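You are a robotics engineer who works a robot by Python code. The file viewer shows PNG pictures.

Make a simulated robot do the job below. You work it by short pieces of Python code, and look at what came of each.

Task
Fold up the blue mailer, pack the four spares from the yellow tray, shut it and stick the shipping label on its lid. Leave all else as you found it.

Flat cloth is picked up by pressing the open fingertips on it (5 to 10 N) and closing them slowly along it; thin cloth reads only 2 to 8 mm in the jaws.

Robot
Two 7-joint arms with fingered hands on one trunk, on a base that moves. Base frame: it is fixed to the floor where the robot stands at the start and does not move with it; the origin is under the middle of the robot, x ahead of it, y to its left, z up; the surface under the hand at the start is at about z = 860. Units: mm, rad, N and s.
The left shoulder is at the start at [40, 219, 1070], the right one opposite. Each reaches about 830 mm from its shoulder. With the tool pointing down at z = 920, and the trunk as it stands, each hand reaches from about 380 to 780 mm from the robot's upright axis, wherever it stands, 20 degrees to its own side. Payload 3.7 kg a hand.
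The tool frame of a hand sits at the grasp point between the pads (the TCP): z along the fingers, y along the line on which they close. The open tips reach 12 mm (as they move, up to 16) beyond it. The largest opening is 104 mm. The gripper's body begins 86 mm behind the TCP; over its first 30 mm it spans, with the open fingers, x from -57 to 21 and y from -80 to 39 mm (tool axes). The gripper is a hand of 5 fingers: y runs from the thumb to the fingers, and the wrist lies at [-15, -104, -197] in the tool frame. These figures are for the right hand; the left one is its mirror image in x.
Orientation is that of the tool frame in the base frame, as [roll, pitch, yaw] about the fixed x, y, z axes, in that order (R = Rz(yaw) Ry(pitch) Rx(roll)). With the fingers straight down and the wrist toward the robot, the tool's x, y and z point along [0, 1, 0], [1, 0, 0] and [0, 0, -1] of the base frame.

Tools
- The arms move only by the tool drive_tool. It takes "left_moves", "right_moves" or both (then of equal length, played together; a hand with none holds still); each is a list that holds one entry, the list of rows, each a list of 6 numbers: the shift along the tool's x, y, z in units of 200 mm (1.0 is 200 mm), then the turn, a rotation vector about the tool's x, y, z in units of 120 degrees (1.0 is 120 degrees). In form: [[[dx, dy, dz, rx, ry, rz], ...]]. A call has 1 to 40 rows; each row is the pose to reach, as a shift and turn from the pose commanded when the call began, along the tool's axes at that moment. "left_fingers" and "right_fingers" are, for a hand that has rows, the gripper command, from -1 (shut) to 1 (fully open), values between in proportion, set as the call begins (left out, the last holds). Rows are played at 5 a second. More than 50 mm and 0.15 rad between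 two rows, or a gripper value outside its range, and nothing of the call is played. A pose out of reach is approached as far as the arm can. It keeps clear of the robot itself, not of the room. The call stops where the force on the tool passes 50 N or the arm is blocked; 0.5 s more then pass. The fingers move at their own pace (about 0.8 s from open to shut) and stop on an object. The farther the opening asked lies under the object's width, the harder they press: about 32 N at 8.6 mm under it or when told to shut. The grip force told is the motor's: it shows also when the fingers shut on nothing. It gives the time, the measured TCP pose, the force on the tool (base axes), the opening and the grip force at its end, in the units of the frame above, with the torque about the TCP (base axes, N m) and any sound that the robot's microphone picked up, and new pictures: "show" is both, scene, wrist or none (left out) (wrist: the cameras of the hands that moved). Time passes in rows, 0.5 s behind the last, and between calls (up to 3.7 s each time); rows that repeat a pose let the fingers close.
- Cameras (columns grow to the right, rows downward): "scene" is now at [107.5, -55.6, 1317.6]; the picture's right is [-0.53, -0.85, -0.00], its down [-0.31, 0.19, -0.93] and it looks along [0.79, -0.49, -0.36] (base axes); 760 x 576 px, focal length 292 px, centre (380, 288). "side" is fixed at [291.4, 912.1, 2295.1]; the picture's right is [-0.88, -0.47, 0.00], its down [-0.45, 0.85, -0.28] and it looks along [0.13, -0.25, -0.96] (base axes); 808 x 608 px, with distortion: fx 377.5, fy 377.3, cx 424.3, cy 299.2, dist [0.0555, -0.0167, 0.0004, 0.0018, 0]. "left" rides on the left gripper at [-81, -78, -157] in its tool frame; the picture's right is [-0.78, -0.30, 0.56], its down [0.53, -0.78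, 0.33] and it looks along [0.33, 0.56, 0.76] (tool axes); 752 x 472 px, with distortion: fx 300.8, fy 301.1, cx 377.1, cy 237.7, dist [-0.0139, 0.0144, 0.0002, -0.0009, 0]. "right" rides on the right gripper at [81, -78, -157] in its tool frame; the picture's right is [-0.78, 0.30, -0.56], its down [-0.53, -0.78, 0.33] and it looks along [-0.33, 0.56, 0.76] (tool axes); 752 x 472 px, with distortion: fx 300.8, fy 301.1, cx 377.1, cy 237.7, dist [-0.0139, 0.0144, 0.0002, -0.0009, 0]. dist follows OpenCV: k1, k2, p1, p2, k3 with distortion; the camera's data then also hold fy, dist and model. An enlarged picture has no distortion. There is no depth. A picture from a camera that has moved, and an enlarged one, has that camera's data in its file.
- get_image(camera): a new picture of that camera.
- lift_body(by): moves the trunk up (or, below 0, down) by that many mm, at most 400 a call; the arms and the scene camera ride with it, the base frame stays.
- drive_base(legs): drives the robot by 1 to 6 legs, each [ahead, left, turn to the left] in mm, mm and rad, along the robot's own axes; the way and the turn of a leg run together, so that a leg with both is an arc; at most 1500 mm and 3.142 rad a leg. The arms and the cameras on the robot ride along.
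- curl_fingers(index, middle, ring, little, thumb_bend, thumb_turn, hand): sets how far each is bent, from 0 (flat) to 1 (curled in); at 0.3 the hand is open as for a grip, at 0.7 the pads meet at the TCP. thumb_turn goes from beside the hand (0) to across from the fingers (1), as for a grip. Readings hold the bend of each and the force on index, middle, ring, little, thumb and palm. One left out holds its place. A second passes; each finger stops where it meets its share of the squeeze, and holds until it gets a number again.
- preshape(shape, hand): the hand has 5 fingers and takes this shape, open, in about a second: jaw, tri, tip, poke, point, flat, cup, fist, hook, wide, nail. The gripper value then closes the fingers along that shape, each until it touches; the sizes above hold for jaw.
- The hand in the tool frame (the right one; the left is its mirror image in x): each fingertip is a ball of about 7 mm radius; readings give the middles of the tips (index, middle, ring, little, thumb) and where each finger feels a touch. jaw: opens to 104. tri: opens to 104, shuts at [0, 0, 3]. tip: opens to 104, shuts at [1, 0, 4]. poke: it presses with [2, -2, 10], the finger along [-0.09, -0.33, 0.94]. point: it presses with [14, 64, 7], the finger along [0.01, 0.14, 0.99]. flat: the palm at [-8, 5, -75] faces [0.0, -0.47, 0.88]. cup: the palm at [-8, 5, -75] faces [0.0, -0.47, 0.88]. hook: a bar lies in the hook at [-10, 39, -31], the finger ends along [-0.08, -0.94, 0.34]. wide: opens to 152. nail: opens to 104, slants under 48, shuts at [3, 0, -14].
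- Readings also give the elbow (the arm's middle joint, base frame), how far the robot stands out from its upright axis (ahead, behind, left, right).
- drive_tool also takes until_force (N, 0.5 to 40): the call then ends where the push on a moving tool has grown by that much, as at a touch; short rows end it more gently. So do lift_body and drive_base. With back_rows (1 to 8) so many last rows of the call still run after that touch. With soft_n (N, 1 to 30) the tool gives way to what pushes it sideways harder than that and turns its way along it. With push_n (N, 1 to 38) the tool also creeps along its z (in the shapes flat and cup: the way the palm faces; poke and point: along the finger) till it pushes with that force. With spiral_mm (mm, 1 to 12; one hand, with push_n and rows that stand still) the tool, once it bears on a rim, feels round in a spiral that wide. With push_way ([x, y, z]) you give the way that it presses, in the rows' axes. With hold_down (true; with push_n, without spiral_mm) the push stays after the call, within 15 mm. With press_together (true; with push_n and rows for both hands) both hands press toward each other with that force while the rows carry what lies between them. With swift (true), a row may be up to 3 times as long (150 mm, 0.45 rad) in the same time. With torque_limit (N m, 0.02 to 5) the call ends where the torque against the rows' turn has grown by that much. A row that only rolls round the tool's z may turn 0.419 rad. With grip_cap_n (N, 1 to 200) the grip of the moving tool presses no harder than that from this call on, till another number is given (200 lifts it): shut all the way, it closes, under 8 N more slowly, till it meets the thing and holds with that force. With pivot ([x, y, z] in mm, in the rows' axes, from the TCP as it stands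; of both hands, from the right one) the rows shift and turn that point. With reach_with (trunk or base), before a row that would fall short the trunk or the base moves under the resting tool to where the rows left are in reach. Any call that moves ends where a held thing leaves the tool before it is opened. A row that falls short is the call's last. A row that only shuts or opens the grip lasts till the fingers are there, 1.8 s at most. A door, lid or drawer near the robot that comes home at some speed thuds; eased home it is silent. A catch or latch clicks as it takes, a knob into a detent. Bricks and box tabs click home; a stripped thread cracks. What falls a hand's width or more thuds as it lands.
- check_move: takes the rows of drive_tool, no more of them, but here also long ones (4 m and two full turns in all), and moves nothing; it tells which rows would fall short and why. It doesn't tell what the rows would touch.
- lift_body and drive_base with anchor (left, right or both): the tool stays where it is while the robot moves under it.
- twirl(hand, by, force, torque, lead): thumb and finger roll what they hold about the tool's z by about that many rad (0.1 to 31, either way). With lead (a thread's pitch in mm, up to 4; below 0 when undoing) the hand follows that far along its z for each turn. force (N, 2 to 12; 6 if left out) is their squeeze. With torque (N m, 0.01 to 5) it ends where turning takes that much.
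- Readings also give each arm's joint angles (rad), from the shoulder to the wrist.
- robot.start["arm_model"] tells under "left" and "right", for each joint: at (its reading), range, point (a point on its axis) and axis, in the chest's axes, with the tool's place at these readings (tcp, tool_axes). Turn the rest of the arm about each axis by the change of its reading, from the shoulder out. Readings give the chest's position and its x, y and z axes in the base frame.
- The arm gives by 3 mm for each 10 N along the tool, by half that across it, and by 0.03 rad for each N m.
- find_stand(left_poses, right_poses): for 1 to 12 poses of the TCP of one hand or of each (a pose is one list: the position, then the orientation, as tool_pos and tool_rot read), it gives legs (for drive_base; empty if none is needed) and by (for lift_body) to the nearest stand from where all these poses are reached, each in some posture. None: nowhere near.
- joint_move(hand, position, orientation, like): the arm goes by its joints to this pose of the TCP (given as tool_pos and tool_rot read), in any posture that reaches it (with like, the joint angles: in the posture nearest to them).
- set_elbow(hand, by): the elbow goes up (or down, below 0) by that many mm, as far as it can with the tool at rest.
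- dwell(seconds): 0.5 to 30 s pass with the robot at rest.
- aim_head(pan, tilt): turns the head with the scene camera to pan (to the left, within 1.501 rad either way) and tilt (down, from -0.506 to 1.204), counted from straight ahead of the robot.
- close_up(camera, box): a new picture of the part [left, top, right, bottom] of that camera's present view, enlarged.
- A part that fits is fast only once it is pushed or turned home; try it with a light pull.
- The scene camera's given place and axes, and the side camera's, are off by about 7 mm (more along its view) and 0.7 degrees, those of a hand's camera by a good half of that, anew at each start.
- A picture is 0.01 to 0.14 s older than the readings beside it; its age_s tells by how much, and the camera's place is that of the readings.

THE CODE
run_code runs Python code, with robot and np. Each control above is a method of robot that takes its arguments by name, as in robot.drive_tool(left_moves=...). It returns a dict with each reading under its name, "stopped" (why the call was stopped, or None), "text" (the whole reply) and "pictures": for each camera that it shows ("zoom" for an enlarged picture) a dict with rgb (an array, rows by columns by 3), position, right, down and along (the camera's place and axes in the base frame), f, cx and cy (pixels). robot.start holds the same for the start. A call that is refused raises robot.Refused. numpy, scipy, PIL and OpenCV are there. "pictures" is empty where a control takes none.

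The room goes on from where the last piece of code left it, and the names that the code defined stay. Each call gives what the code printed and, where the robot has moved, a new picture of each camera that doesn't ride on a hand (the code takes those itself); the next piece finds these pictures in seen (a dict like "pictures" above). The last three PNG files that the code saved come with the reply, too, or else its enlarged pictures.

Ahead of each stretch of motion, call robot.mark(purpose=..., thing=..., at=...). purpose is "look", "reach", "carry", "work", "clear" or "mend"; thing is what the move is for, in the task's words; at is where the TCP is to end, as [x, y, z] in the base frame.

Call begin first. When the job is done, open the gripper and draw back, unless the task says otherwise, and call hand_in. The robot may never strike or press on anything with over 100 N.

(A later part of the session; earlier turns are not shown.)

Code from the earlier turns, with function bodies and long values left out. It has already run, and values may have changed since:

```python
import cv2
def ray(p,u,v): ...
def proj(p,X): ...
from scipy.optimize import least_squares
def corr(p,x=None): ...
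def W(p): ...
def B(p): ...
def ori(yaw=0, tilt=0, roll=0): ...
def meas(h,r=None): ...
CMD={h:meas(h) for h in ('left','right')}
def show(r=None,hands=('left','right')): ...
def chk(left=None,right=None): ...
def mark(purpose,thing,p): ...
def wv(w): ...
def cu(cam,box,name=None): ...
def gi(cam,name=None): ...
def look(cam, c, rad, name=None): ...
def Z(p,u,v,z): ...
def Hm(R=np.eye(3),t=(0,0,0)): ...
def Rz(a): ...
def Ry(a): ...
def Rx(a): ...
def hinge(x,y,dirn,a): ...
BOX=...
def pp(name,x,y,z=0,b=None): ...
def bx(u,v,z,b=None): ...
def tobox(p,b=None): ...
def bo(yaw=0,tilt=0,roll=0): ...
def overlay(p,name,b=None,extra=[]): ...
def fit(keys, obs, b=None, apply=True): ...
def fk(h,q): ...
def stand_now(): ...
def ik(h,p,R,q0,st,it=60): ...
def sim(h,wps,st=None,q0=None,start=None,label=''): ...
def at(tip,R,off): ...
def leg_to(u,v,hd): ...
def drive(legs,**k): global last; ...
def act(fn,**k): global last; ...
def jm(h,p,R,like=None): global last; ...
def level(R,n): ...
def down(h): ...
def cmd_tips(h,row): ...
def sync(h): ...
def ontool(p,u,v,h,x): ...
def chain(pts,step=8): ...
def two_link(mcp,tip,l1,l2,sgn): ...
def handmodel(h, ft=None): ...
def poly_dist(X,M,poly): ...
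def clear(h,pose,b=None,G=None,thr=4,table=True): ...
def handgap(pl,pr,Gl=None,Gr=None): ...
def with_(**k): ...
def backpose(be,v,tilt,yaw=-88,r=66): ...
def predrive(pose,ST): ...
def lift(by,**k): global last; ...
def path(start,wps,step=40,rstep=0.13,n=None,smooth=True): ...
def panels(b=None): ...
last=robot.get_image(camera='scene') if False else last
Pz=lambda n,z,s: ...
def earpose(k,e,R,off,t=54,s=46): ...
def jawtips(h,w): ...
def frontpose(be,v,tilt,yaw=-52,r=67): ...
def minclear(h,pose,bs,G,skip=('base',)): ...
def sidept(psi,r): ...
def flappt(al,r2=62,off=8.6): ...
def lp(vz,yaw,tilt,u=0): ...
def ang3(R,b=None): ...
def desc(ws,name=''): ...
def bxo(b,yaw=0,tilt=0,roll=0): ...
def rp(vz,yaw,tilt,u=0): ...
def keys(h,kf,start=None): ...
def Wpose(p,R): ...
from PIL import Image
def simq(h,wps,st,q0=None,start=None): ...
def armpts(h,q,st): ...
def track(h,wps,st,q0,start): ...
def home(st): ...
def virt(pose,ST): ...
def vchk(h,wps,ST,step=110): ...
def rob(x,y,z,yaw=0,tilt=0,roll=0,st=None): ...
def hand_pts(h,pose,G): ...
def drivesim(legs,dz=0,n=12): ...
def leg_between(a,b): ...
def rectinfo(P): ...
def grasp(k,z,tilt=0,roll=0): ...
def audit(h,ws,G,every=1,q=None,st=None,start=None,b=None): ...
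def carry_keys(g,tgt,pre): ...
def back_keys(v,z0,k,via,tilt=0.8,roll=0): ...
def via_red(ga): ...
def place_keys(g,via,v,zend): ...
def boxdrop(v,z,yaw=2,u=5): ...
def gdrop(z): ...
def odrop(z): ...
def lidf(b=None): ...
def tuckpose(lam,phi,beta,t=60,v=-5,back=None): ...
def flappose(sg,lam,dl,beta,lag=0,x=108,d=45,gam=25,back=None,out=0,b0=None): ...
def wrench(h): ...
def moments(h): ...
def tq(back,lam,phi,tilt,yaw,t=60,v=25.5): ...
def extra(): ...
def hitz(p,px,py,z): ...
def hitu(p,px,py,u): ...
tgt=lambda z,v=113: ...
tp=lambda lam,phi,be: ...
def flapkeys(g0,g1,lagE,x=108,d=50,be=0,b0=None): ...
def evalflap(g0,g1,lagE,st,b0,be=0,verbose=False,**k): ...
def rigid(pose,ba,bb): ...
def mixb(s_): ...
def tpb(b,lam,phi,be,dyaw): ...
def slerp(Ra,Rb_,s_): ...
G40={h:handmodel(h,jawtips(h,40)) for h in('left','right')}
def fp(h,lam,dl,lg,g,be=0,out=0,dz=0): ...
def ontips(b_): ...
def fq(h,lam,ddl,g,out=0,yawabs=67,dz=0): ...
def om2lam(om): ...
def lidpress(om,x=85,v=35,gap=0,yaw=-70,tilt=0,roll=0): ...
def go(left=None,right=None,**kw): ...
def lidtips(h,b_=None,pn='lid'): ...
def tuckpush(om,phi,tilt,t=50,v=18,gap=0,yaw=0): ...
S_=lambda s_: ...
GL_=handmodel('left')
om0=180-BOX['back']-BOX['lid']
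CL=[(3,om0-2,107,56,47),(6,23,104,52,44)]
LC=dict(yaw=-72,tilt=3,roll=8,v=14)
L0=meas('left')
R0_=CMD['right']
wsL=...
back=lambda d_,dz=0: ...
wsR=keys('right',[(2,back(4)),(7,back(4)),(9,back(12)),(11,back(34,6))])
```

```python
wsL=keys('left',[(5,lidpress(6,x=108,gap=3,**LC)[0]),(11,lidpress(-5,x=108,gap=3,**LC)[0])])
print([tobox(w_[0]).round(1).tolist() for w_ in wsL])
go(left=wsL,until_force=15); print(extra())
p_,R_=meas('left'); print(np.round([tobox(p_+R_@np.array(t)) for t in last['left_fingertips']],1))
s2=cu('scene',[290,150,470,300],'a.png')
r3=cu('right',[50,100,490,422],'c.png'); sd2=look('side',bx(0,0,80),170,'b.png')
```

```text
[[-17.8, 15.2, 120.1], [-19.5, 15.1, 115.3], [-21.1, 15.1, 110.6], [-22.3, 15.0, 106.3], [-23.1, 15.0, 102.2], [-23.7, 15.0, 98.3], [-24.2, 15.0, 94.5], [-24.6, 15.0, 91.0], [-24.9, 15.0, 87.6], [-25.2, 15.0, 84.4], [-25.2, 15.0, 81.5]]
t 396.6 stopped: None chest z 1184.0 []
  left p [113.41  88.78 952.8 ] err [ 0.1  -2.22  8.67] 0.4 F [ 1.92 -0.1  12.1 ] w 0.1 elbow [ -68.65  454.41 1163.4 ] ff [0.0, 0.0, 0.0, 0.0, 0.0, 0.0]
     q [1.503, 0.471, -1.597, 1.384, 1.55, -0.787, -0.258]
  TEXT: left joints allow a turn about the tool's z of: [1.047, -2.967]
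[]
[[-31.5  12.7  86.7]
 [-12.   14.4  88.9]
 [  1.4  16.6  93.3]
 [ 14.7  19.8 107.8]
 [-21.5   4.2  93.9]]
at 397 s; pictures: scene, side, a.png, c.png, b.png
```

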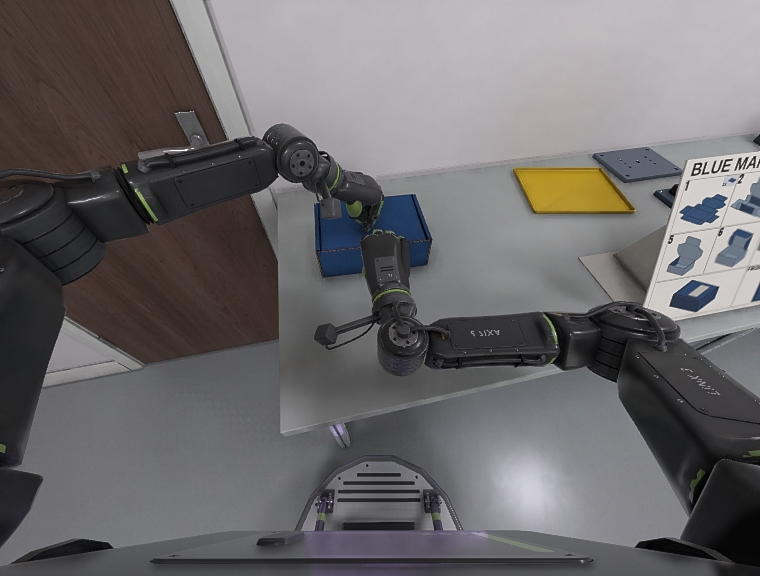

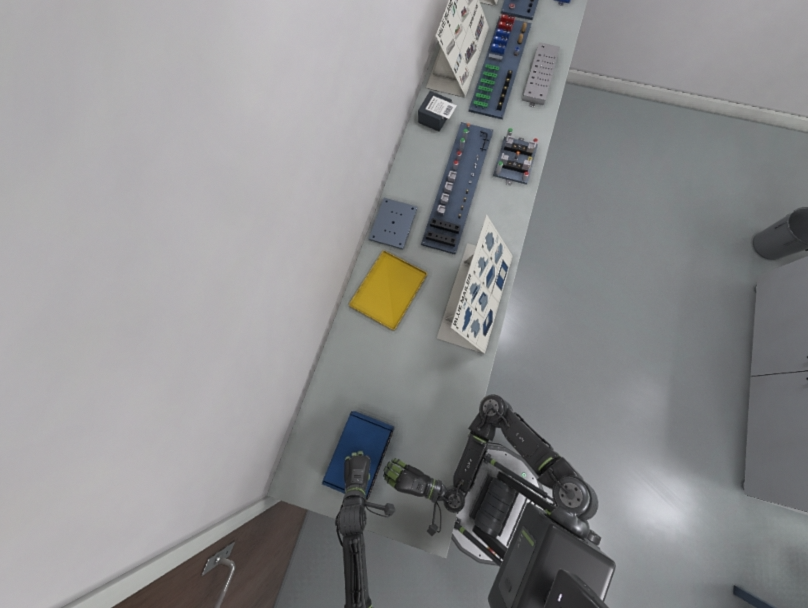

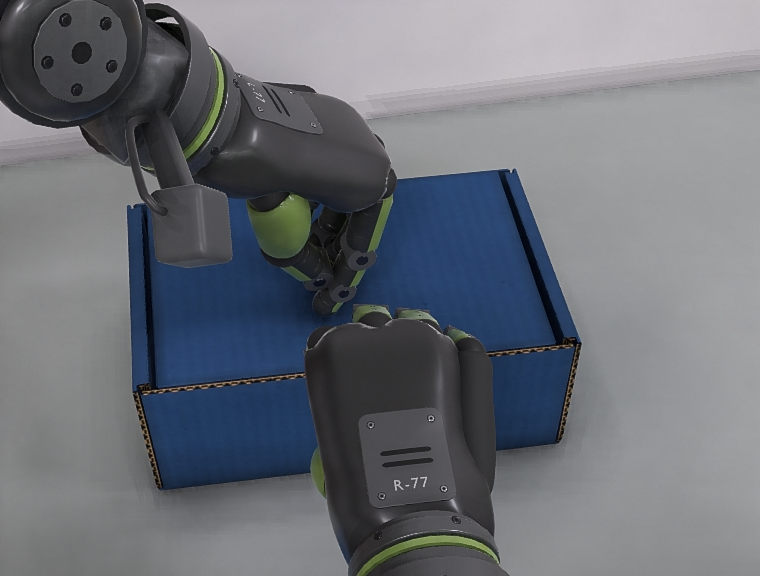

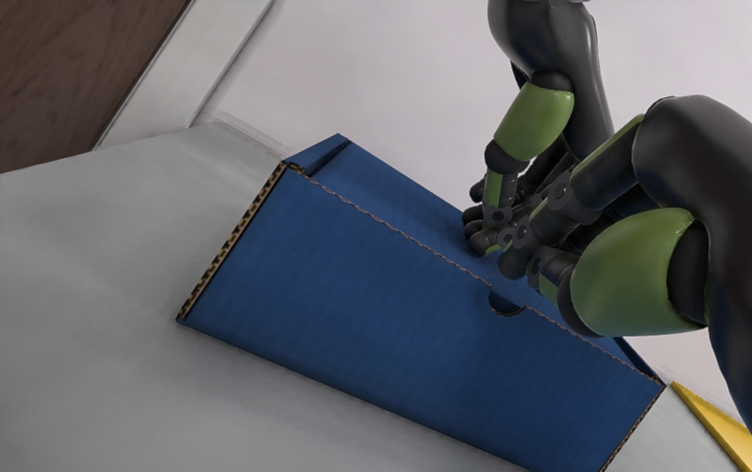

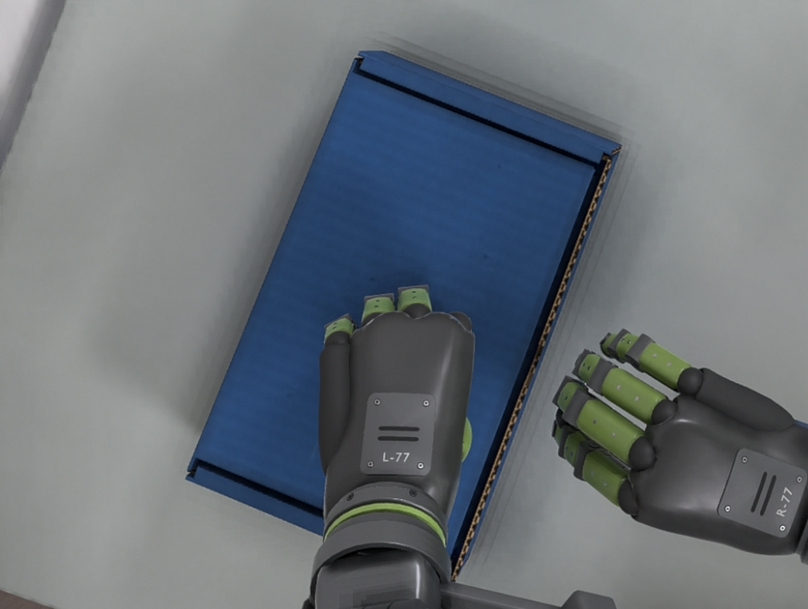

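```python
sd3=look('side',np.array([265,-1360,930.]),130,'a.png')
sd4=look('side',np.array([100,-1300,900.]),420,'b.png')
s3=cu('scene',[655,235,760,325],'c.png')
print(stand_now(), last.get('stands out'))
```

```text
(np.float64(-465.3729210084048), np.float64(188.85283700831314), np.float64(-12.35473082306154), 1184.0) [647.0, 329.0, 413.0, 382.0]
at 400 s; pictures: a.png, b.png, c.png
```

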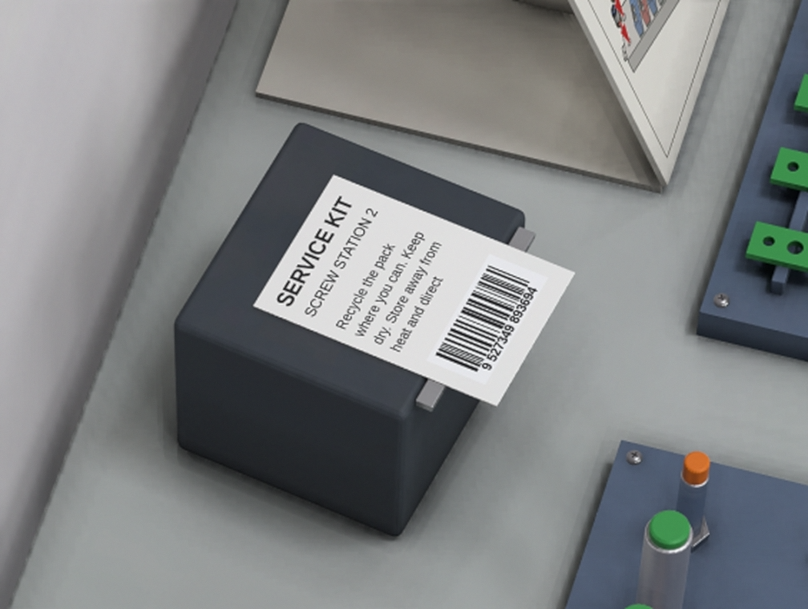

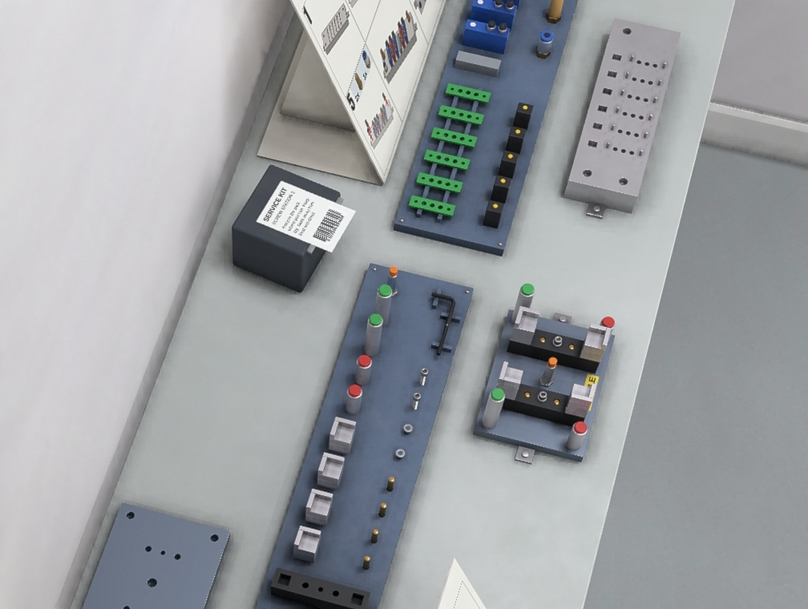

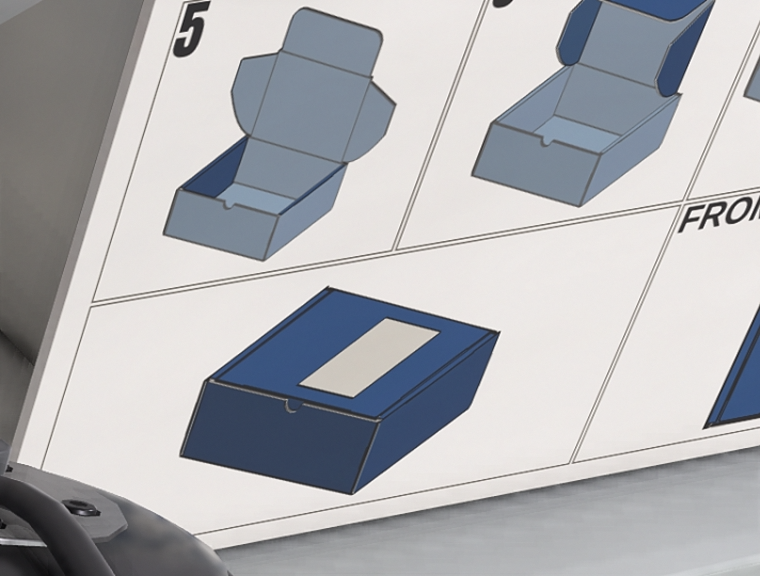

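```python
def hitb(p,px,py,z):
    oo,d=ray(corr(p),px,py); t=(z-oo[2])/d[2]; return B(oo+t*d)
def height(p,bot,top,zb=861):
    X=hitb(p,*bot,zb); r=least_squares(lambda z:(hitb(p,*top,z[0])-X)[:2],[zb+50]); return np.r_[X[:2],r.x].round(0)
print('disp',height(sd3,(398,535),(401,416)),height(sd3,(179,447),(176,324)))
print('label',[hitb(sd3,*px,934).round(0) for px in[(254,306),(334,175),(575,272),(497,406),(425,405),(527,232)]])
print('pins',height(sd4,(391,293),(393,272),875),height(sd4,(383,319),(385,290),875),height(sd4,(522,318),(527,290),875),'plates',[hitb(sd4,*px,875).round(0) for px in[(371,264),(473,289),(396,222),(503,246)]])
BOX.update(lid=90,tuck=88)
pkL=rob(252,329,1055,-85,0,0); pkR=rob(500,-170,1225,-5,45,0)
L0=meas('left')
wsL=keys('left',[(2,(L0[0]+[0,0,16],CMD['left'][1])),(6,(np.array([50,200,1035.]),slerp(CMD['left'][1],pkL[1],0.4))),(14,pkL)])
wsR=keys('right',[(3,(CMD['right'][0]+[-12,-8,25],CMD['right'][1])),(14,pkR)])
audit('left',wsL,GL_,every=3); audit('right',wsR,G40['right'],every=3)
print([handgap(a,b_,GL_,G40['right'])[0] for a,b_ in zip(wsL,wsR)])
chk(left=wsL,right=wsR)
```

```text
disp [  252. -1305.   932.] [  357. -1322.   933.]
label [array([  327., -1339.,   934.]), array([  314., -1414.,   934.]), array([  202., -1394.,   934.]), array([  215., -1319.,   934.]), array([  244., -1311.,   934.]), array([  227., -1408.,   934.])]
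pins [  129. -1327.   916.] [  128. -1283.   932.] [  -55. -1338.   929.] plates [array([  168., -1366.,   875.]), array([   21., -1366.,   875.]), array([  153., -1445.,   875.]), array([   -2., -1448.,   875.])]
 1 [113.  89. 956.] hand-box 2 lid arm-box 102 hand-card 472 arm-card 513  m 0.86/2 e0 elbow [ -69.  453. 1166.]
 4 [  91.  130. 1006.] hand-box 53 lid arm-box 153 hand-card 499 arm-card 550  m 1.00/2 e0 elbow [ -79.  496. 1189.]
 7 [  30.  230. 1039.] hand-box 94 sL arm-box 212 hand-card 587 arm-card 644  m 0.72/4 e0 elbow [-127.  587. 1196.]
10 [ -37.  323. 1050.] hand-box 171 sL arm-box 279 hand-card 675 arm-card 732  m 0.50/4 e0 elbow [-202.  659. 1193.]
13 [-119.  422. 1055.] hand-box 278 sL arm-box 368 hand-card 774 arm-card 792  m 0.34/4 e0 elbow [-315.  707. 1188.]
14 [-149.  456. 1055.] hand-box 318 sL arm-box 402 hand-card 810 arm-card 792  m 0.32/4 e0 elbow [-360.  714. 1185.]
 1 [ 25.  94. 971.] hand-box 40 front arm-box 148 hand-card 435 arm-card 180  m 0.47/4 e0 elbow [-257. -192. 1018.]
 4 [  14.   82. 1002.] hand-box 61 front arm-box 169 hand-card 421 arm-card 174  m 0.36/4 e0 elbow [-258. -206. 1031.]
 7 [   4.   53. 1049.] hand-box 100 front arm-box 201 hand-card 393 arm-card 167  m 0.23/4 e0 elbow [-260. -227. 1056.]
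10 [  -5.    5. 1113.] hand-box 158 front arm-box 249 hand-card 350 arm-card 167  m 0.12/4 e0 elbow [-266. -254. 1096.]
13 [ -11.  -59. 1194.] hand-box 235 sR arm-box 317 hand-card 301 arm-card 188  m 0.12/4 e0 elbow [-284. -284. 1149.]
14 [ -13.  -84. 1225.] hand-box 268 sR arm-box 344 hand-card 290 arm-card 200  m 0.17/4 e0 elbow [-292. -291. 1167.]
[42, 48, 46, 44, 63, 89, 122, 153, 159, 179, 212, 256, 308, 367]
every row is in reach
left fingertips at the last pose, as now bent (base frame): [[57.0, 1468.0, 1053.0], [75.0, 1466.0, 1052.0], [90.0, 1465.0, 1054.0], [105.0, 1464.0, 1067.0], [64.0, 1458.0, 1058.0]]
right fingertips at the last pose, as now bent (base frame): [[309.0, 972.0, 1223.0], [310.0, 953.0, 1225.0], [306.0, 937.0, 1228.0], [297.0, 923.0, 1238.0], [309.0, 964.0, 1231.0]]
at 402 s; pictures: scene, side
```

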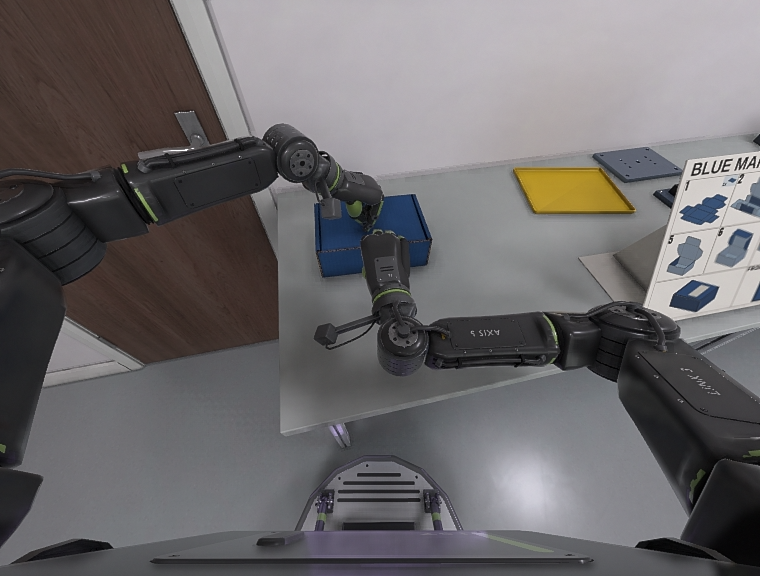

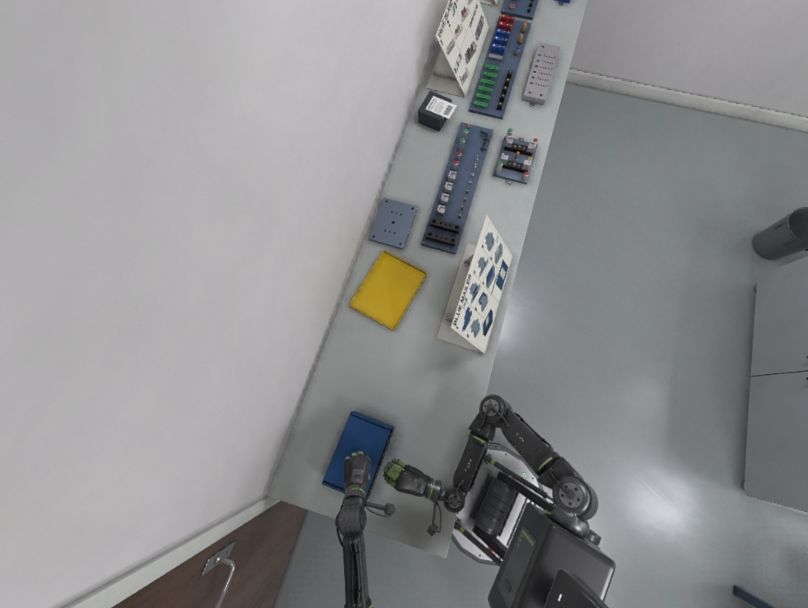

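```python
pkR=rob(535,-170,1225,-5,40,0)
wsR=keys('right',[(3,(CMD['right'][0]+[-8,-10,28],CMD['right'][1])),(13,pkR)])
wsL=keys('left',[(2,(L0[0]+[0,0,16],CMD['left'][1])),(6,(np.array([45,205,1035.]),slerp(CMD['left'][1],pkL[1],0.4))),(13,pkL)])
print([handgap(a,b_,GL_,G40['right'])[0] for a,b_ in zip(wsL,wsR)])
mark('clear','blue mailer',pkL[0])
go(left=wsL,right=wsR,rf=wv(36)); print(extra())
s2=cu('scene',[300,175,450,290],'a.png'); sd2=look('side',bx(0,0,80),150,'b.png')
STL=(-490,-1050,0)
leg=leg_to(*STL); print(leg)
for r_ in drivesim([leg],n=14): print(r_)
```

```text
!! step too long left 51.9 0.052
[41, 46, 41, 38, 59, 93, 134, 137, 156, 195, 248, 309, 380]
t 406.4 stopped: None chest z 1179.5 []
  left p [-149.23  453.62 1054.5 ] err [-0.87 -2.77 -0.52] 0.4 F [-0.42 -0.53 -0.4 ] w 0.1 elbow [-361.31  711.62 1183.5 ] ff [0.1, 0.1, 0.0, 0.0, 0.1, 0.0]
     q [1.588, 1.785, -1.314, 2.192, 2.29, -1.457, -1.023]
  right p [  21.27  -91.96 1225.8 ] err [ 0.73 -0.38  0.86] 0.2 F [-0.55 -0.19  0.4 ] w 36.5 elbow [-283.   -287.39 1177.5 ] ff [0.1, 0.0, 0.0, 0.1, 0.1, 0.0]
     q [1.531, 0.761, -1.023, 2.164, 0.499, -1.642, 1.136]
  TEXT: left joints allow a turn about the tool's z of: [2.618, -0.873] | right joints allow a turn about the tool's z of: [1.571, -4.014]
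[]
[109.03578947615767, -1236.7040855286773, 0.21563073106005287]
[[-476.0, 101.0, -11.0], 'left card 717 box 272', 'right card 181 box 290']
[[-485.0, 13.0, -11.0], 'left card 645 box 243', 'right card 160 box 334']
[[-493.0, -76.0, -10.0], 'left card 567 box 238', 'right card 101 box 389']
[[-500.0, -164.0, -9.0], 'left card 487 box 242', 'right card 78 box 452']
[[-505.0, -253.0, -8.0], 'left card 407 box 246', 'right card 78 box 502']
[[-509.0, -341.0, -7.0], 'left card 329 box 250', 'right card 78 box 559']
[[-511.0, -430.0, -6.0], 'left card 254 box 274', 'right card 79 box 621']
[[-512.0, -519.0, -5.0], 'left card 184 box 318', 'right card 79 box 687']
[[-512.0, -607.0, -4.0], 'left card 127 box 363', 'right card 80 box 756']
[[-510.0, -696.0, -4.0], 'left card 99 box 409', 'right card 113 box 828']
[[-507.0, -785.0, -3.0], 'left card 99 box 464', 'right card 179 box 900']
[[-503.0, -873.0, -2.0], 'left card 97 box 524', 'right card 216 box 975']
[[-497.0, -962.0, -1.0], 'left card 95 box 586', 'right card 271 box 1050']
[[-490.0, -1050.0, 0.0], 'left card 91 box 651', 'right card 337 box 1126']
at 406 s; pictures: scene, side, a.png, b.png
```

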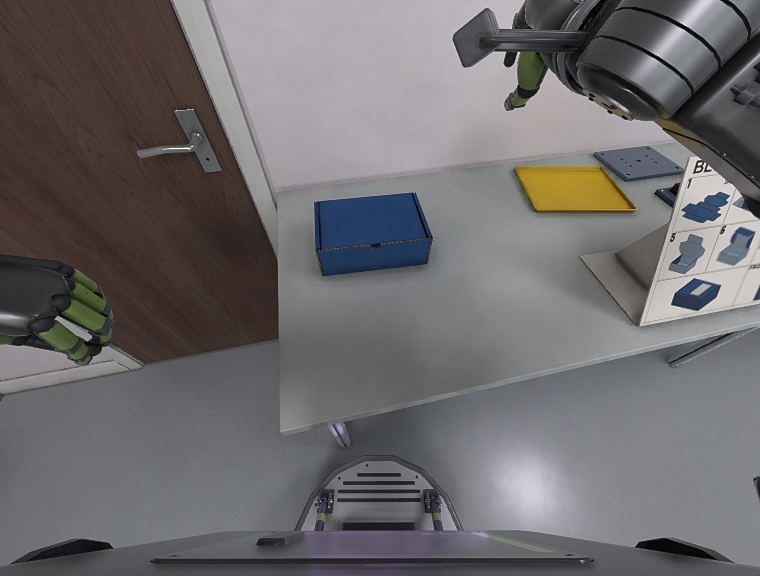

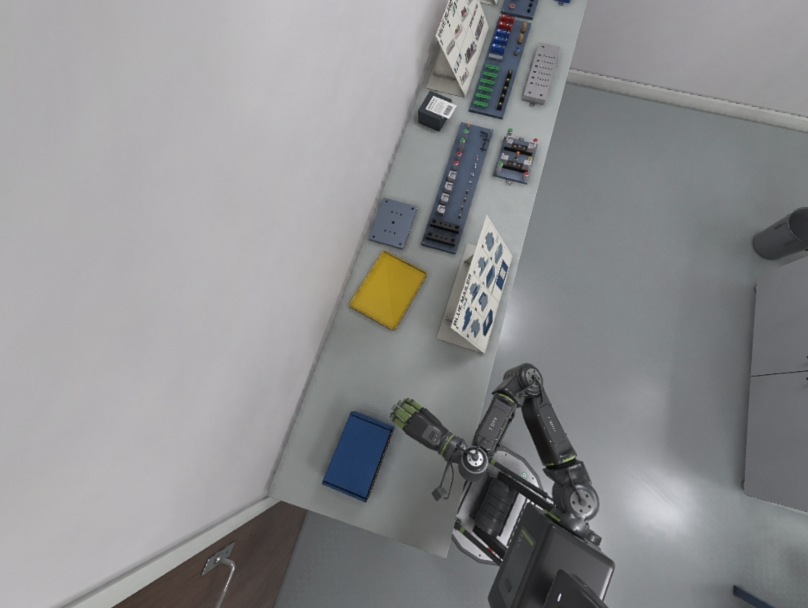

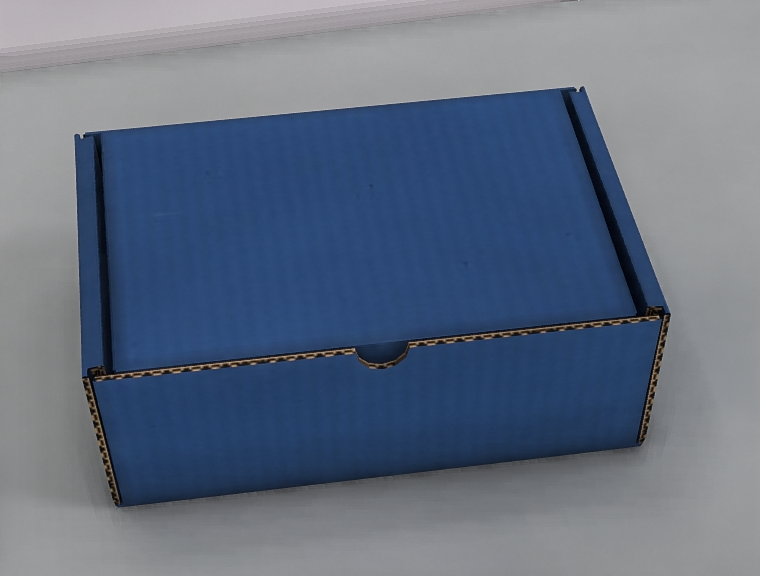

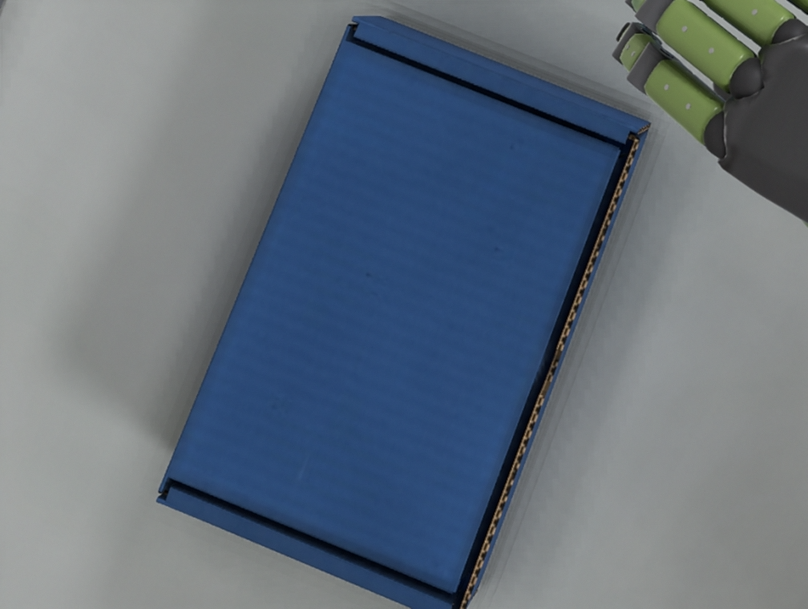

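```python
fit(['u','v','th'],[(s2,95,379,'front',79,-115.5),(s2,660,318,'front',79,115.5),(sd2,636,139,'front',79,115.5),(s2,118,507,'base',-77.5,119.4,-1.4),(s2,641,446,'base',-77.5,-119.4,-1.4),(s2,86,134,'back',80,115.5,0),(s2,573,88,'back',80,-115.5,0)])
BOXSHUT=dict(BOX); STB=stand_now()
mark('reach','shipping label',np.array([215,-1356,934.]))
drive([leg])
s2=look('scene',np.array([240,-1360,925.]),130,'a.png')
sd3=look('side',np.array([230,-1360,930.]),130,'b.png')
r3=gi('right','c.png')
```

```text
{'u': 141.3, 'v': 74.3, 'th': -3.8} res mm [0.81 0.23 0.85 1.06 1.17 0.76 0.97]
stand [ -480.4 -1059.      1.4  1179.1]
t 413.1 stopped: None chest z 1179.1 []
  left p [-235.24 -722.45 1052.6 ] err [-0.89  2.32 -2.4 ] 0.1 F [-0.58 -0.8  -0.6 ] w 0.1 elbow [-502.63 -526.52 1185.3 ] ff [0.0, 0.0, 0.0, 0.0, 0.0, 0.1]
     q [1.588, 1.785, -1.314, 2.192, 2.288, -1.456, -1.025]
  right p [   63.26 -1211.08  1227.1 ] err [-0.85  0.68  0.56] 0.2 F [-0.28 -0.35 -0.4 ] w 36.5 elbow [ -184.29 -1476.64  1182.1 ] ff [0.0, 0.0, 0.1, 0.0, 0.1, 0.0]
     q [1.532, 0.759, -1.025, 2.164, 0.501, -1.646, 1.134]
at 413 s; pictures: scene, side, a.png, b.png, c.png
```

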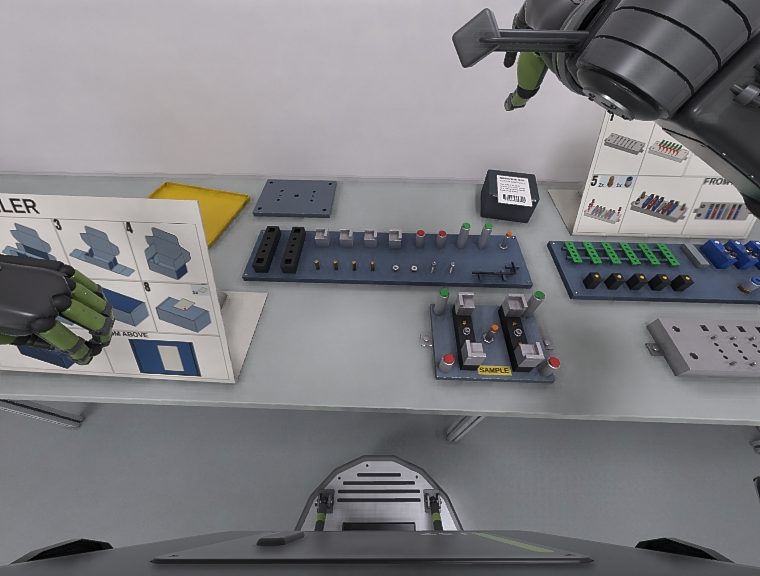

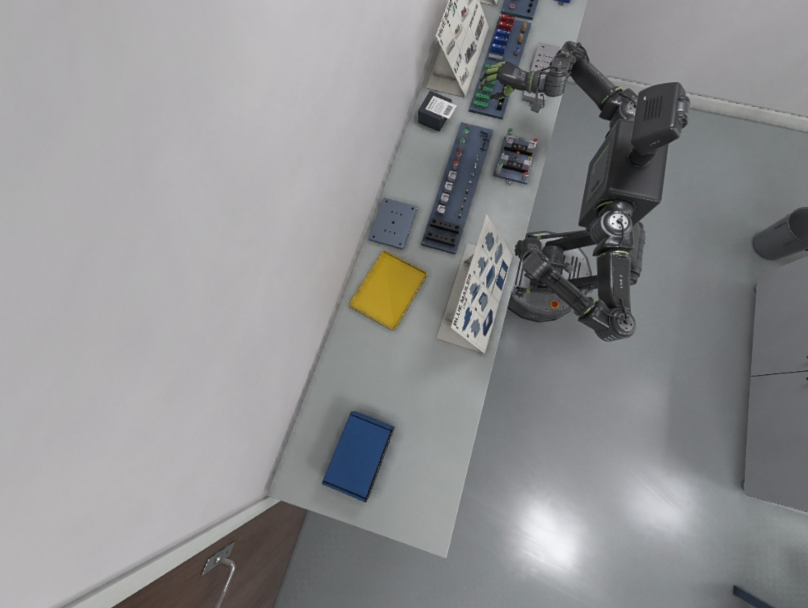

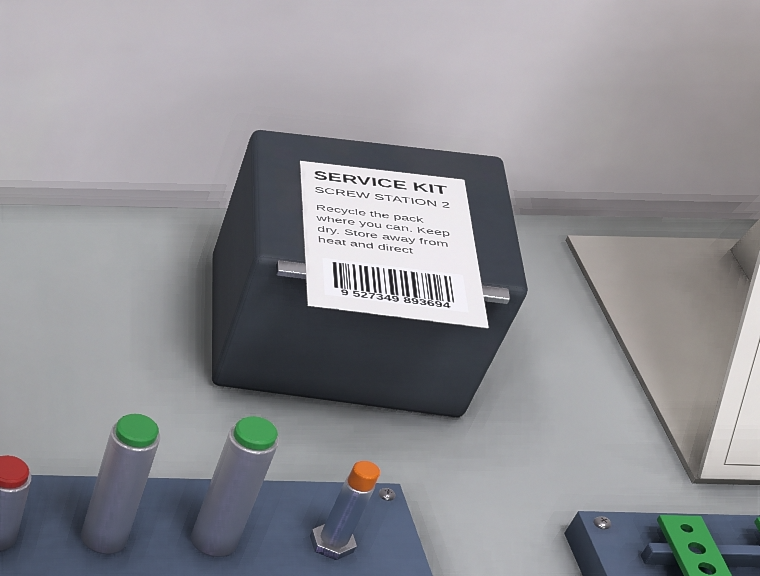

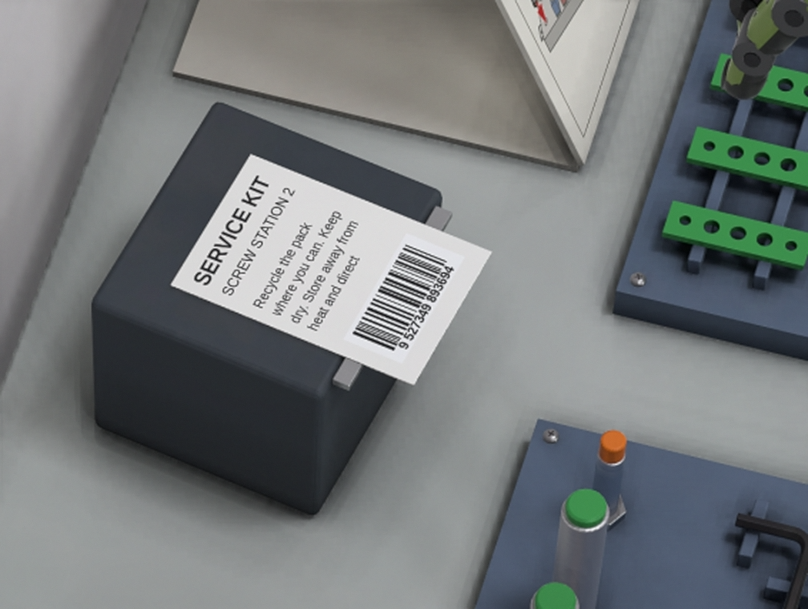

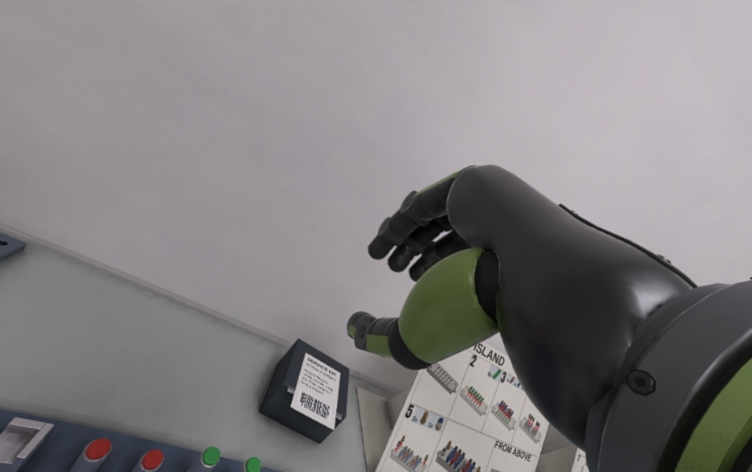

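```python
def tri(*obs):
    A=np.zeros((3,3));b_=np.zeros(3);rs=[]
    for p,px,py in obs:
        o,d=ray(corr(p),px,py); d=d/np.linalg.norm(d); P=np.eye(3)-np.outer(d,d); A+=P;b_+=P@o;rs.append((o,P))
    X=np.linalg.solve(A,b_); return B(X),[round(float(np.linalg.norm(P@(X-o))),1) for o,P in rs]
r4=cu('right',[245,325,375,455],'a.png')
PT={'FL':((301,161),(171,285)),'FR':((464,180),(251,154)),'NR':((489,327),(492,252)),'NL':((308,306),(414,384)),'barL':((279,270),(347,382)),'barR':((510,297),(452,214)),'dispBL':((213,383),(317,515)),'orange':((366,470),(613,439)),'green':((256,429),(586,505))}
for k,(a,b_) in PT.items(): print(k,*tri((s2,*a),(sd3,*b_)))
c1=cu('scene',[100,270,260,390],'b.png')
```

```text
FL [  327.71 -1339.22   933.91] [0.0, 0.0]
FR [  314.37 -1413.81   933.74] [0.2, 0.2]
NR [  202.2  -1393.61   934.04] [0.1, 0.1]
NL [  215.63 -1319.15   933.71] [0.4, 0.4]
barL [  242.88 -1312.52   932.91] [0.8, 0.8]
barR [  223.84 -1408.72   933.6 ] [0.5, 0.5]
dispBL [  251.03 -1303.55   861.58] [0.3, 0.3]
orange [  130.86 -1331.08   915.69] [0.6, 0.6]
green [  130.75 -1279.1    936.29] [0.2, 0.2]
at 413 s; pictures: a.png, b.png
```

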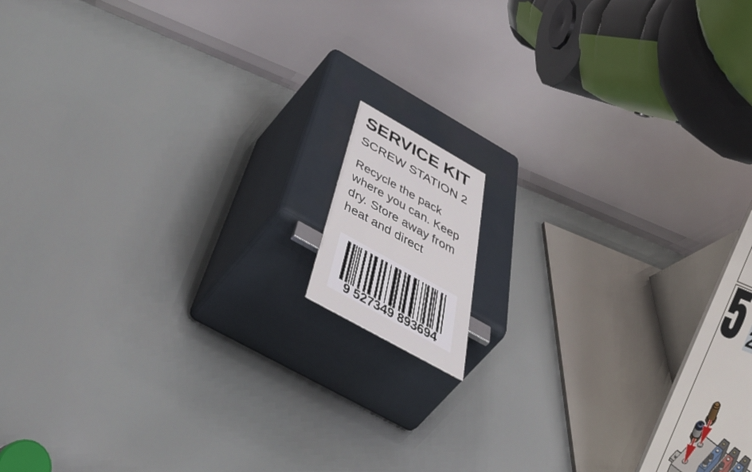

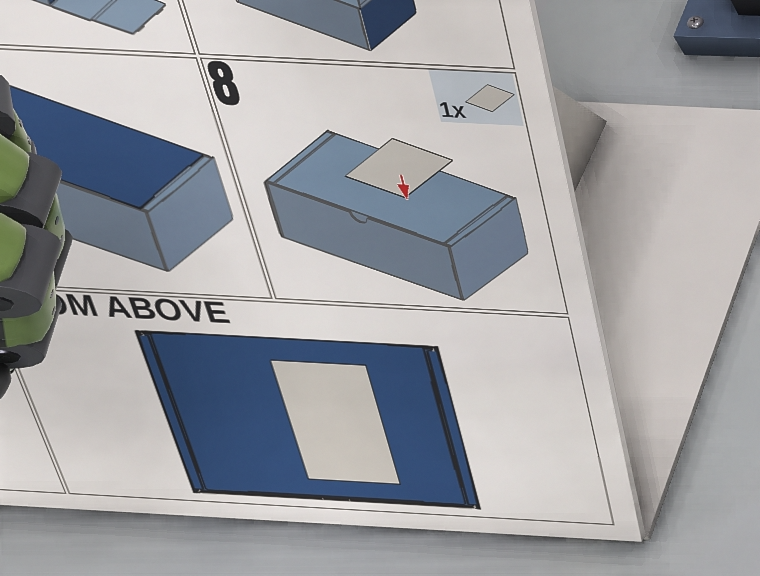

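```python
Hh=cv2.getPerspectiveTransform(np.float32([(136,331),(438,347),(480,508),(194,492)]),np.float32([(78,119.4),(78,-119.4),(-78,-119.4),(-78,119.4)]))
print(cv2.perspectiveTransform(np.float32([[(271,361),(365,366),(400,484),(309,479)]]),Hh).round(1))
N0=np.array([208.9,-1356.4,933.9]); LY=-10.2
def lb(s_,v_,z_): return N0+Rz(LY)[:3,:3]@np.array([s_,v_,z_],float)
sc=gi('scene'); sdf=gi('side')
s5=look('scene',np.array([-20,-1330,890.]),230,'a.png'); sd5=look('side',np.array([-20,-1330,890.]),260,'b.png')
```

```text
[[[ 56.5  18.2]
  [ 56.5 -56.7]
  [-57.8 -57.6]
  [-57.9  17.8]]]
at 413 s; pictures: a.png, b.png
```

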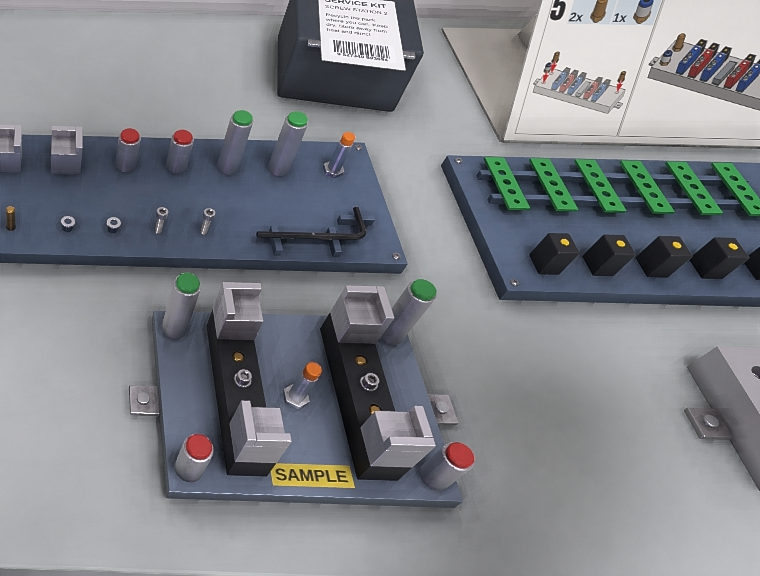

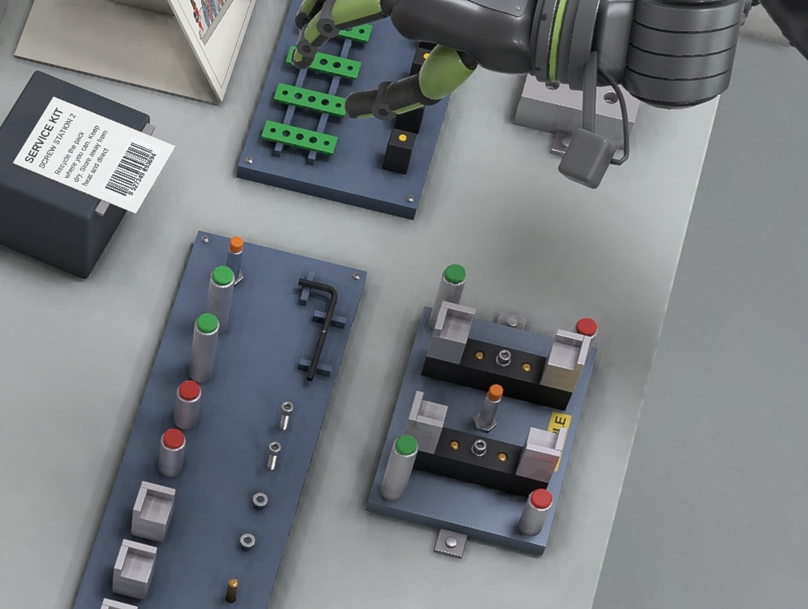

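```python
OB=[]
for k,a,b_,r_ in[('Sg1',(422,289),(455,273),11),('Sg2',(187,282),(406,445),11),('Sblk',(362,298),(456,318),24),('Sblk2',(400,425),(568,350),24),('Sred',(459,455),(586,327),11),('Sor',(312,370),(495,392),7),('g1',(296,118),(222,275),11),('g2',(243,117),(206,323),11),('or',(348,137),(236,243),7),('key',(358,212),(303,284),8),('key2',(360,236),(333,292),8),('cube',(563,243),(402,138),16),('gp',(505,182),(300,137),30)]:
    X,e=tri((s5,*a),(sd5,*b_)); OB.append((k,X,r_)); print(k,X.round(0),e)
def obclear(h,pose,G):
    out=[]
    for gk,S in G.items():
        X=pose[0]+S[:,:3]@pose[1].T
        for k,T_,r_ in OB:
            dh=np.maximum(np.linalg.norm(X[:,:2]-T_[:2],axis=1)-r_,0); dz=np.maximum(X[:,2]-T_[2]-1,0)
            out.append((round(float((np.hypot(dh,dz)-S[:,3]).min()),1),gk,k))
        Y=(X-N0)@Rz(LY)[:3,:3]
        d=np.linalg.norm(np.maximum(np.abs(Y-[85,0,-37])-[62,58,36],0),axis=1)-S[:,3]; out.append((round(float(d.min()),1),gk,'disp'))
    return sorted(out)[:4]
def lgrasp(tilt,s_=15,z_=4,v_=-2,dy=0):
    R=ori(LY+dy,tilt); return (lb(s_,v_,z_)-R[:,2]*3.5,R)
G30=handmodel('right',jawtips('right',30))
for tl in(45,50,55):
    for dy in(0,5):
        g=lgrasp(tl,dy=dy); pre=lgrasp(tl,s_=-1,z_=2,dy=dy); q,e1_,e2_,J=ik('right',*g,last['right_joint angles'],stand_now())
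        print(tl,dy,obclear('right',g,G30)[:3],obclear('right',pre,G30)[:2],q.round(2),J[3].round(0),J[5].round(0))
print(np.array(last['right_fingertips']))
```

```text
Sg1 [  -51. -1334.   935.] [0.5, 0.5]
Sg2 [  -51. -1164.   936.] [0.0, 0.0]
Sblk [  -62. -1288.   938.] [1.4, 1.4]
Sblk2 [ -156. -1292.   929.] [0.7, 0.7]
Sred [ -167. -1335.   910.] [0.4, 0.4]
Sor [ -109. -1249.   914.] [0.1, 0.1]
g1 [  131. -1278.   935.] [0.6, 0.6]
g2 [  132. -1232.   934.] [0.2, 0.2]
or [  131. -1330.   914.] [0.1, 0.1]
key [   70. -1336.   881.] [0.8, 0.8]
key2 [   43. -1332.   882.] [0.9, 0.9]
cube [   23. -1485.   901.] [0.5, 0.5]
gp [  109. -1479.   883.] [0.5, 0.5]
45 0 [(13.2, 'middle', 'disp'), (13.4, 'index', 'disp'), (16.7, 'ring', 'disp')] [(12.9, 'middle', 'disp'), (13.2, 'index', 'disp')] [ 0.94  0.81 -1.18  1.46 -0.33 -0.78  1.61] [ -239. -1488.  1051.] [    8. -1338.  1006.]
45 5 [(13.2, 'middle', 'disp'), (13.4, 'index', 'disp'), (16.7, 'ring', 'disp')] [(12.6, 'middle', 'disp'), (13.4, 'index', 'disp')] [ 0.92  0.84 -1.13  1.45 -0.34 -0.65  1.59] [ -248. -1495.  1050.] [    7. -1356.  1006.]
50 0 [(14.5, 'middle', 'disp'), (14.7, 'index', 'disp'), (16.4, 'thumb', 'disp')] [(6.8, 'flange', 'Sg1'), (9.0, 'thumb', 'or')] [ 0.9   0.8  -1.17  1.44 -0.52 -0.79  1.74] [ -243. -1486.  1042.] [    3. -1337.   987.]
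50 5 [(14.5, 'middle', 'disp'), (14.7, 'index', 'disp'), (16.3, 'thumb', 'disp')] [(8.5, 'flange', 'Sg1'), (12.2, 'thumb', 'or')] [ 0.86  0.83 -1.11  1.44 -0.55 -0.65  1.75] [ -252. -1493.  1039.] [    2. -1356.   987.]
55 0 [(1.7, 'flange', 'Sg1'), (12.0, 'flange', 'Sblk'), (14.0, 'thumb', 'or')] [(-11.1, 'flange', 'Sg1'), (-0.9, 'flange', 'Sblk')] [ 0.87  0.79 -1.17  1.42 -0.7  -0.81  1.88] [ -246. -1483.  1033.] [   -0. -1336.   968.]
55 5 [(4.1, 'flange', 'Sg1'), (14.8, 'thumb', 'disp'), (15.7, 'middle', 'disp')] [(-8.8, 'flange', 'Sg1'), (8.7, 'thumb', 'or')] [ 0.82  0.81 -1.1   1.41 -0.76 -0.67  1.91] [ -256. -1489.  1029.] [   -1. -1356.   968.]
[[  5.6  24.7   3.8]
 [-11.1  25.    3.6]
 [-28.2  26.    1.1]
 [-43.1  27.4 -13.2]
 [  0.  -25.2   3.1]]
at 413 s; pictures: none, as the robot has not moved
```

```python
TL=46; G36=handmodel('right')
pre=lgrasp(TL,s_=2,z_=4,dy=2)
up=lambda po,dz,ds=0:(po[0]+Rz(LY)[:3,:3]@np.array([ds,0,dz]),po[1])
ws=keys('right',[(7,up(pre,75,-14)),(10,up(pre,14,-2)),(12,pre)])
for w_ in ws[5:]: print(w_[0].round(0),obclear('right',w_,G36)[:2])
chk(right=ws)
mark('reach','shipping label',lgrasp(TL,s_=17,z_=4)[0])
go(right=ws); print(extra())
def labtips(h='right'):
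    p_,R_=meas(h); print(np.round([(p_+R_@np.array(t)-N0)@Rz(LY)[:3,:3] for t in last[h+'_fingertips']],1).tolist())
labtips()
def mk(p,pts,name):
    im=np.ascontiguousarray(p['rgb'].copy())
    for X in pts:
        uv=proj(corr(p),W(X))[0]; cv2.drawMarker(im,(int(round(uv[0])),int(round(uv[1]))),(255,0,0),cv2.MARKER_CROSS,11,1)
    Image.fromarray(im).save(name)
LC4=[lb(0,38,0),lb(0,-38,0),lb(114,38,0),lb(114,-38,0)]
p_,R_=meas('right'); TP=[p_+R_@np.array(t) for t in last['right_fingertips']]
r4=cu('right',[260,180,500,390]); mk(r4,LC4+TP,'a.png')
s2=look('scene',lb(10,0,0),90); mk(s2,LC4+TP,'b.png')
sd3=look('side',lb(10,0,0),110); mk(sd3,LC4+TP,'c.png')
```

```text
!! step too long right 56.3 0.032
[  186. -1351.  1040.] [(95.5, 'thumb', 'g1'), (99.4, 'thumb', 'disp')]
[  194. -1356.  1015.] [(74.5, 'thumb', 'disp'), (77.5, 'thumb', 'or')]
[  200. -1357.   991.] [(53.7, 'thumb', 'disp'), (56.8, 'thumb', 'or')]
[  204. -1358.   969.] [(39.2, 'thumb', 'disp'), (39.2, 'thumb', 'or')]
[  206. -1358.   954.] [(27.1, 'thumb', 'or'), (30.0, 'index', 'disp')]
[  207. -1358.   945.] [(20.1, 'thumb', 'or'), (20.8, 'index', 'disp')]
[  208. -1358.   940.] [(15.9, 'index', 'disp'), (16.1, 'middle', 'disp')]
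every row is in reach
right fingertips at the last pose, as now bent (base frame): [[804.0, -229.0, 955.0], [805.0, -246.0, 955.0], [805.0, -263.0, 958.0], [796.0, -279.0, 969.0], [768.0, -237.0, 919.0]]
t 416.1 stopped: None chest z 1178.9 []
  right p [  208.31 -1357.97   940.5 ] err [0.23 0.4  0.72] 0.2 F [ 0.78 -0.67  0.  ] w 36.5 elbow [ -251.07 -1501.78  1046.7 ] ff [0.0, 0.0, 0.0, 0.0, 0.0, 0.0]
     q [0.885, 0.866, -1.133, 1.55, -0.367, -0.777, 1.613]
  TEXT: right joints allow a turn about the tool's z of: [3.491, -5.585]
[]
[[19.4, 4.7, 21.7], [20.1, -12.0, 22.0], [19.6, -29.1, 24.5], [10.9, -44.3, 35.5], [-15.6, -2.2, -13.6]]
at 416 s; pictures: scene, side, a.png, b.png, c.png
```

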